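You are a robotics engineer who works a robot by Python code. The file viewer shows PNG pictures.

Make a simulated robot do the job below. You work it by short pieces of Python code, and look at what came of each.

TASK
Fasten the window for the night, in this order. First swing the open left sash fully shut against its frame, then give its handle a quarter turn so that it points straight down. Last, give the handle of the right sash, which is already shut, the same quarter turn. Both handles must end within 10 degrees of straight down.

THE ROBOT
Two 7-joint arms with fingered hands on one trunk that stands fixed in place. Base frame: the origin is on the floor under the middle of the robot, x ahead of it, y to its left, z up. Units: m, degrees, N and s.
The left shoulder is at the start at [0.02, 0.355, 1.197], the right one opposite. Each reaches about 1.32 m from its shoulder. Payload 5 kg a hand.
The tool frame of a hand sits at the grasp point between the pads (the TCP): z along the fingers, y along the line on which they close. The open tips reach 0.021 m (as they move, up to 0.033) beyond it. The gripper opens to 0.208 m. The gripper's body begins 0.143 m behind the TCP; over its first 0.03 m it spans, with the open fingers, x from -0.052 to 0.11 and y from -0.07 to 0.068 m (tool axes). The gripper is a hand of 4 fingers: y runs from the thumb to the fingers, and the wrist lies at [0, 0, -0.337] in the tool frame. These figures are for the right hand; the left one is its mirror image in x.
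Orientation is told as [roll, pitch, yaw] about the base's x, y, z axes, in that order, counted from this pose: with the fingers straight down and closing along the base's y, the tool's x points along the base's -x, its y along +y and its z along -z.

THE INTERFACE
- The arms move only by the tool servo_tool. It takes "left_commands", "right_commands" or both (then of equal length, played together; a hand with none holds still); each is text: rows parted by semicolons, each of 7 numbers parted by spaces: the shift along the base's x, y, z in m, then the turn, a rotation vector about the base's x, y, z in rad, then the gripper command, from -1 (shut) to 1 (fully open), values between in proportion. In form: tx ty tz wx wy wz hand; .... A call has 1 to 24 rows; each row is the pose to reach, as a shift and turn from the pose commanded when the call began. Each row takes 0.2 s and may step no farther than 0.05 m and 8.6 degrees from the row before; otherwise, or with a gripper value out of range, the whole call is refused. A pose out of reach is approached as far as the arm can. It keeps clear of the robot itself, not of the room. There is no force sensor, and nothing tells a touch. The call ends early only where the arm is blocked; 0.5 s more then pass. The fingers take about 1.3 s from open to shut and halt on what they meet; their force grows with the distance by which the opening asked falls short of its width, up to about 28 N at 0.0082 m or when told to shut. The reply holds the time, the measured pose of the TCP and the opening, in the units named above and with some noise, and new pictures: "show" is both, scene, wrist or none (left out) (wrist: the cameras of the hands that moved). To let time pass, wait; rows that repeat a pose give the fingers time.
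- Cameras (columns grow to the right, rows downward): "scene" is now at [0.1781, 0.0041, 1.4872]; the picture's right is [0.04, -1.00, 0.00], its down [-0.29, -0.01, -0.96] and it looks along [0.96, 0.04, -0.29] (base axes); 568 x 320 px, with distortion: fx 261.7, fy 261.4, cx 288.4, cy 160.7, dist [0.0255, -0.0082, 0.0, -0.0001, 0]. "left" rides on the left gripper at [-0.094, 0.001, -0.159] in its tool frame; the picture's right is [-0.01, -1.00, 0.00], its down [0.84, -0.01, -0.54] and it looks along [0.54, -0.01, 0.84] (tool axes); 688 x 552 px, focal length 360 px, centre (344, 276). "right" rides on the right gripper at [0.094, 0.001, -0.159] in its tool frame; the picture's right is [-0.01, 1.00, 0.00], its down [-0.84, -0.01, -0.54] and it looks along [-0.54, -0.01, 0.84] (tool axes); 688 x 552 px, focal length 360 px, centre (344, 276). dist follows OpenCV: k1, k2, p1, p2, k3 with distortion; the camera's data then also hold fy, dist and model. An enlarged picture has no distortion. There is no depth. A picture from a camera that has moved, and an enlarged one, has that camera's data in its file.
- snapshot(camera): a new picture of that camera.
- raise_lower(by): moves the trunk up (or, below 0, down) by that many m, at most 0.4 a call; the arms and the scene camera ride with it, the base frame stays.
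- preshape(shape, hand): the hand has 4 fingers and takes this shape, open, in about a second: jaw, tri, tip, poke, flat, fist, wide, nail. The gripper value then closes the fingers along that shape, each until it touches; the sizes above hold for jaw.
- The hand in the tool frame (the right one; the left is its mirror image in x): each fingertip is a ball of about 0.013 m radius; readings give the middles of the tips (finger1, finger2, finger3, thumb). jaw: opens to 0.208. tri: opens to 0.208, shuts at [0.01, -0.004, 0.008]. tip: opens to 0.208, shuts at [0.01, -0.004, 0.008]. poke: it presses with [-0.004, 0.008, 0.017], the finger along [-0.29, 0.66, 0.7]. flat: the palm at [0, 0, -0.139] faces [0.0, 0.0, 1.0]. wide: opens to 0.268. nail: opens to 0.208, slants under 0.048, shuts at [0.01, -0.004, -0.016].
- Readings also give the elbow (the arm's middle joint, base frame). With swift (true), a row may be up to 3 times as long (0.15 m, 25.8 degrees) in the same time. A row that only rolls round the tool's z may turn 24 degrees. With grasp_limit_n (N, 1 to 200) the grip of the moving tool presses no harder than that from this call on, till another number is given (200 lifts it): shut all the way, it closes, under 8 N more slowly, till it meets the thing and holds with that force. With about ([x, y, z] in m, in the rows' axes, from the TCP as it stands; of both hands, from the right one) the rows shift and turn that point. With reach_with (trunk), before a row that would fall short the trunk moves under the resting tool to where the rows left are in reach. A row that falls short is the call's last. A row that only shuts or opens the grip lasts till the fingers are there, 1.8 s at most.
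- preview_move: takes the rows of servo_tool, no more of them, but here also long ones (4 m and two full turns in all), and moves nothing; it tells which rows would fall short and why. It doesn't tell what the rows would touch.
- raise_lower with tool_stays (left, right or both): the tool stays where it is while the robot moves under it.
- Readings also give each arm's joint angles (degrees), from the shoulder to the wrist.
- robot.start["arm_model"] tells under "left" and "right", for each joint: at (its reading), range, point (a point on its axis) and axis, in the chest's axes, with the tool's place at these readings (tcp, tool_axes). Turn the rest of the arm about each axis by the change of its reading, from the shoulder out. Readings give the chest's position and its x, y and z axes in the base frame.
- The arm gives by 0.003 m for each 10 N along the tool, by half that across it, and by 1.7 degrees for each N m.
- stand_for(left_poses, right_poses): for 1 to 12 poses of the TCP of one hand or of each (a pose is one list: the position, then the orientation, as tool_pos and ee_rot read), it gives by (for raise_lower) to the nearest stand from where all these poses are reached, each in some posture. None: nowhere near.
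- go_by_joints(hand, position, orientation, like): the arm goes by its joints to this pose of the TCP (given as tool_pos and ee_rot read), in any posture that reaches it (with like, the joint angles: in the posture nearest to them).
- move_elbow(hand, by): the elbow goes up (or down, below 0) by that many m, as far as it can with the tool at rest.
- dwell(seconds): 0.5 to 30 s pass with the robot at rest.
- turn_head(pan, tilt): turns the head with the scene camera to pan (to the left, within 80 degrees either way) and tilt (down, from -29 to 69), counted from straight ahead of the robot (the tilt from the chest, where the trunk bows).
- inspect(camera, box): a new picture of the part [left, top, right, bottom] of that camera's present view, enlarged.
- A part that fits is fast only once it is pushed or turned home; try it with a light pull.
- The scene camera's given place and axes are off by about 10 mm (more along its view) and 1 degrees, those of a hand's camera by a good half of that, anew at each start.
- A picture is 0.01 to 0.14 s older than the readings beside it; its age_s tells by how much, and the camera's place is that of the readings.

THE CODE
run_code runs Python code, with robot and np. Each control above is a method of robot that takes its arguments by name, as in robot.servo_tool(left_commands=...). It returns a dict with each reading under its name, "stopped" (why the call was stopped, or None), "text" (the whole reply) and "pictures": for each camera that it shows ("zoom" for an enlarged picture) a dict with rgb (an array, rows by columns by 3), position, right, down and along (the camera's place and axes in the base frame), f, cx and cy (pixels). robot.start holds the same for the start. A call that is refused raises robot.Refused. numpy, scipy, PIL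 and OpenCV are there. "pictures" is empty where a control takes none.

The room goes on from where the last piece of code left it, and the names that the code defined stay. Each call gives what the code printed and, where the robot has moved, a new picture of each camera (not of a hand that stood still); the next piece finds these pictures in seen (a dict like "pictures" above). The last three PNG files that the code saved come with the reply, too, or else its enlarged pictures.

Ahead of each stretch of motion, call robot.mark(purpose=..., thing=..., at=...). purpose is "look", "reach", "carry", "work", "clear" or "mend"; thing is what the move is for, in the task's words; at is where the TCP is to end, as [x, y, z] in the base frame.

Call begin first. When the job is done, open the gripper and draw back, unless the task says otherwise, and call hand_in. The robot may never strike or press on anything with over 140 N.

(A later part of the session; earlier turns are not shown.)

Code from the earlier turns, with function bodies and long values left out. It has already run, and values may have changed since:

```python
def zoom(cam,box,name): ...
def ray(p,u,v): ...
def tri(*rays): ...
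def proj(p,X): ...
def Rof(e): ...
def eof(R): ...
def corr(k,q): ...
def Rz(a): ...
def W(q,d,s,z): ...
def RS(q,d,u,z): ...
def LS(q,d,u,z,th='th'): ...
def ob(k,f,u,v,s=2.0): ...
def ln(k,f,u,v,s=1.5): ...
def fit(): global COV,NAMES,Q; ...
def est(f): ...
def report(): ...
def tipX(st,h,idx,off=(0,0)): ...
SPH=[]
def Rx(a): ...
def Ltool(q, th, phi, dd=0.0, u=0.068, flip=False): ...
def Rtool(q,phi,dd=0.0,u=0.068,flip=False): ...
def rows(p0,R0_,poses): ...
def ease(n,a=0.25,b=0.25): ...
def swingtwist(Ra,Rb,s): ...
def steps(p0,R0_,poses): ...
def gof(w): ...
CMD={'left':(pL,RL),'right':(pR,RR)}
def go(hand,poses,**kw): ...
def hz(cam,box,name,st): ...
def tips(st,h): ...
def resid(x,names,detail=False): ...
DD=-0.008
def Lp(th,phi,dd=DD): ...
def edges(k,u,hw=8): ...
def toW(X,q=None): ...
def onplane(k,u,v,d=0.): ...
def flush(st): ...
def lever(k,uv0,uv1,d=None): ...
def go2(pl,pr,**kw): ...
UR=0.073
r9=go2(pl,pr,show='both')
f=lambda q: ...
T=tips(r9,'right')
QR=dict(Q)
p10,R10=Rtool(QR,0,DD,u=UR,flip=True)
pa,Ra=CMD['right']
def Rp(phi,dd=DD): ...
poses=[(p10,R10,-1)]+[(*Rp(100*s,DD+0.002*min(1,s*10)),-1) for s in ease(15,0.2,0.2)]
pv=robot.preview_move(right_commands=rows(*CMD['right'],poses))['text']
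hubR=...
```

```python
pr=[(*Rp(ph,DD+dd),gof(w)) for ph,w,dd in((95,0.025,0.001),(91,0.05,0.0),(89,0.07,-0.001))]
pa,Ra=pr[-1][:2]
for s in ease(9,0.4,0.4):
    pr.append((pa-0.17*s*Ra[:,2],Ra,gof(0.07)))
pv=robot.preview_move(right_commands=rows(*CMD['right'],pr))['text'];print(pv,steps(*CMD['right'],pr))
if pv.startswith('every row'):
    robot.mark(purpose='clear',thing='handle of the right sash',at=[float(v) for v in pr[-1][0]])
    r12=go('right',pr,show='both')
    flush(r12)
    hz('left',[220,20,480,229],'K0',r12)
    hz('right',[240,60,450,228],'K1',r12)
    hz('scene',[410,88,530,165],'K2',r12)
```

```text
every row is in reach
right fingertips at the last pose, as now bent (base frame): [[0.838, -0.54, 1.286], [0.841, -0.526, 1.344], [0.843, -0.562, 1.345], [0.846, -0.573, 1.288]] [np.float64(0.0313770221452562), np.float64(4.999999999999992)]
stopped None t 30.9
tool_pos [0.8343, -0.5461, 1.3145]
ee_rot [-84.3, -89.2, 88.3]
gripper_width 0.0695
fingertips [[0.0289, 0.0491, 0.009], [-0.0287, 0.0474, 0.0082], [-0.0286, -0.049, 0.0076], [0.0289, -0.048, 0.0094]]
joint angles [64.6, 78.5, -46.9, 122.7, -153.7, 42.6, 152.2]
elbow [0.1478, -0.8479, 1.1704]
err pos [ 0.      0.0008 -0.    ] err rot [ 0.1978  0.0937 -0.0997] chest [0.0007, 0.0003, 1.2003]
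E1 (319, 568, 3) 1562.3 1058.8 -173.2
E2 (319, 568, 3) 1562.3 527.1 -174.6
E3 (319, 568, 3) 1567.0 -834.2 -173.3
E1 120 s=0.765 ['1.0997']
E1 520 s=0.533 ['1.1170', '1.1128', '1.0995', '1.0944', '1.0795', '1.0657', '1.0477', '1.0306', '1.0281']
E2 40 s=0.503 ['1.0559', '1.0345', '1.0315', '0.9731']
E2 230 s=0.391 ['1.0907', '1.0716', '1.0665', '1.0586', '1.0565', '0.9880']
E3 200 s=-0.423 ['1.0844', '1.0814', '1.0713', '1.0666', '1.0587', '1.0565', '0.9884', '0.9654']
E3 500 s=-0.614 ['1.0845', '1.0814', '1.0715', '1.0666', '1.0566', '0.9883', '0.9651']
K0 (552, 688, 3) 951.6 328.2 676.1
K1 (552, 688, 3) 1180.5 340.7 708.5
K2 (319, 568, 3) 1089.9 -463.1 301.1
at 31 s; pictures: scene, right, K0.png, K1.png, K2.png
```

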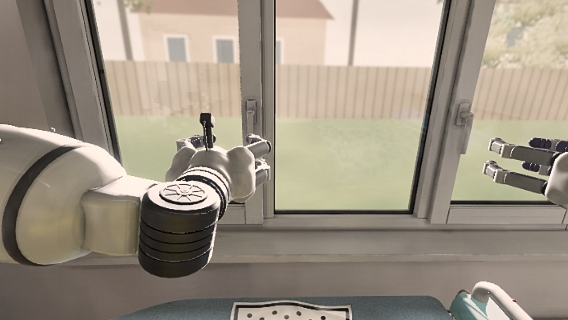

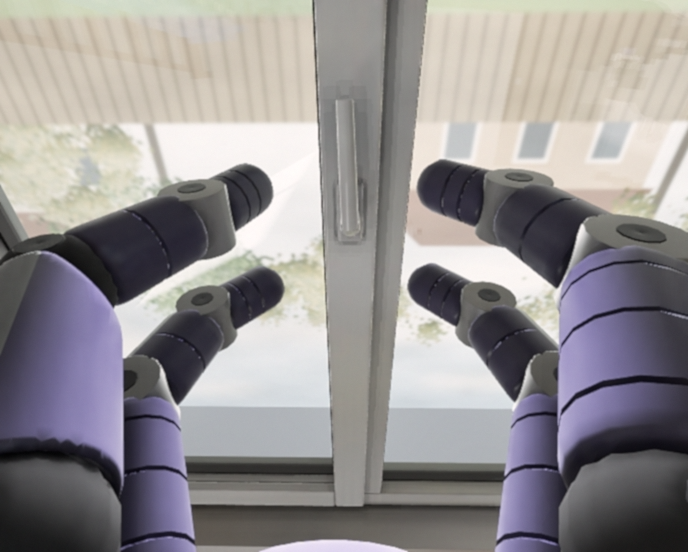

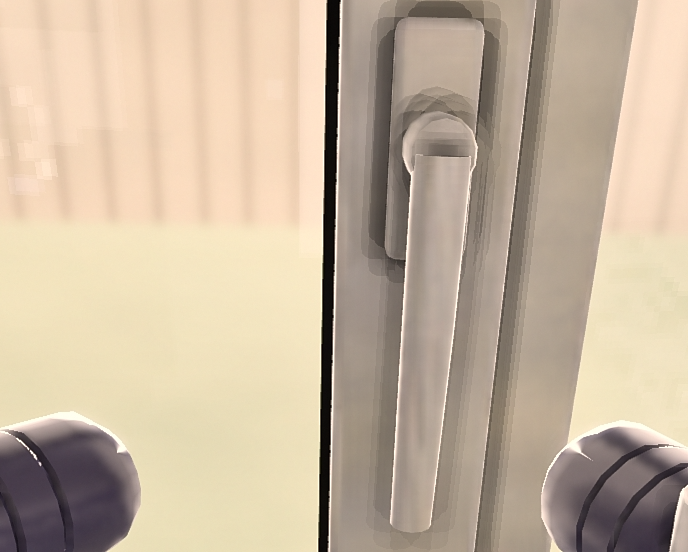

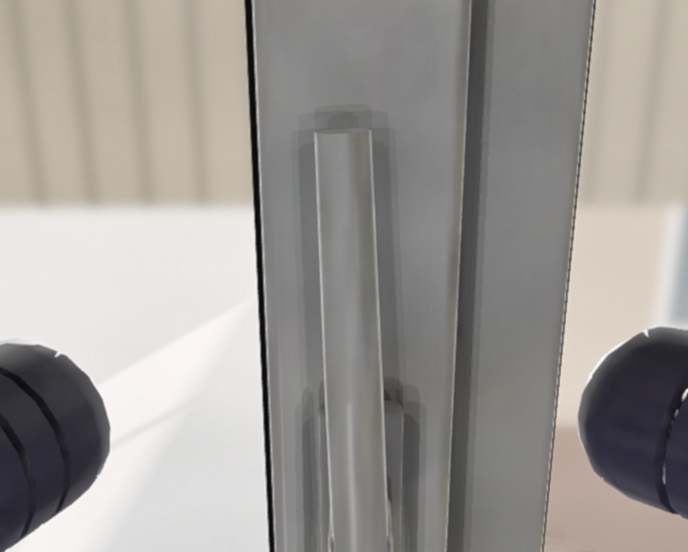

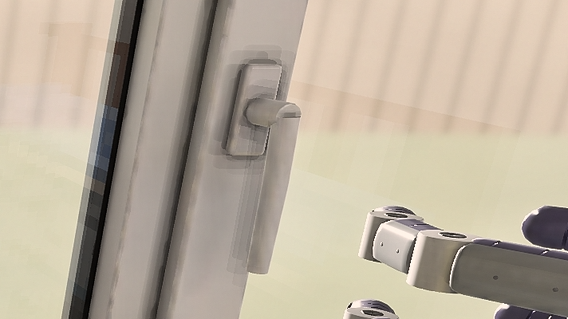

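```python
lever('K0',(442,157),(410,524))
lever('K1',(360,540),(343,131))
lever('K2',(289,113),(258,270))
```

```text
K0 [-0.0454  0.3356  1.3893] [-0.0454  0.3372  1.2705] angle from down (toward +y): 0.7 len 0.11882296044295351
K1 [-0.0454 -0.3349  1.3846] [-0.0454 -0.3392  1.2676] angle from down (toward +y): -2.1 len 0.11709203735835974
K2 [-0.0454 -0.337   1.3903] [-0.0454 -0.3397  1.2695] angle from down (toward +y): -1.3 len 0.12084898733502845
at 31 s; pictures: none, as the robot has not moved
```

Request:
hand_in()

```text
Handed in.
```

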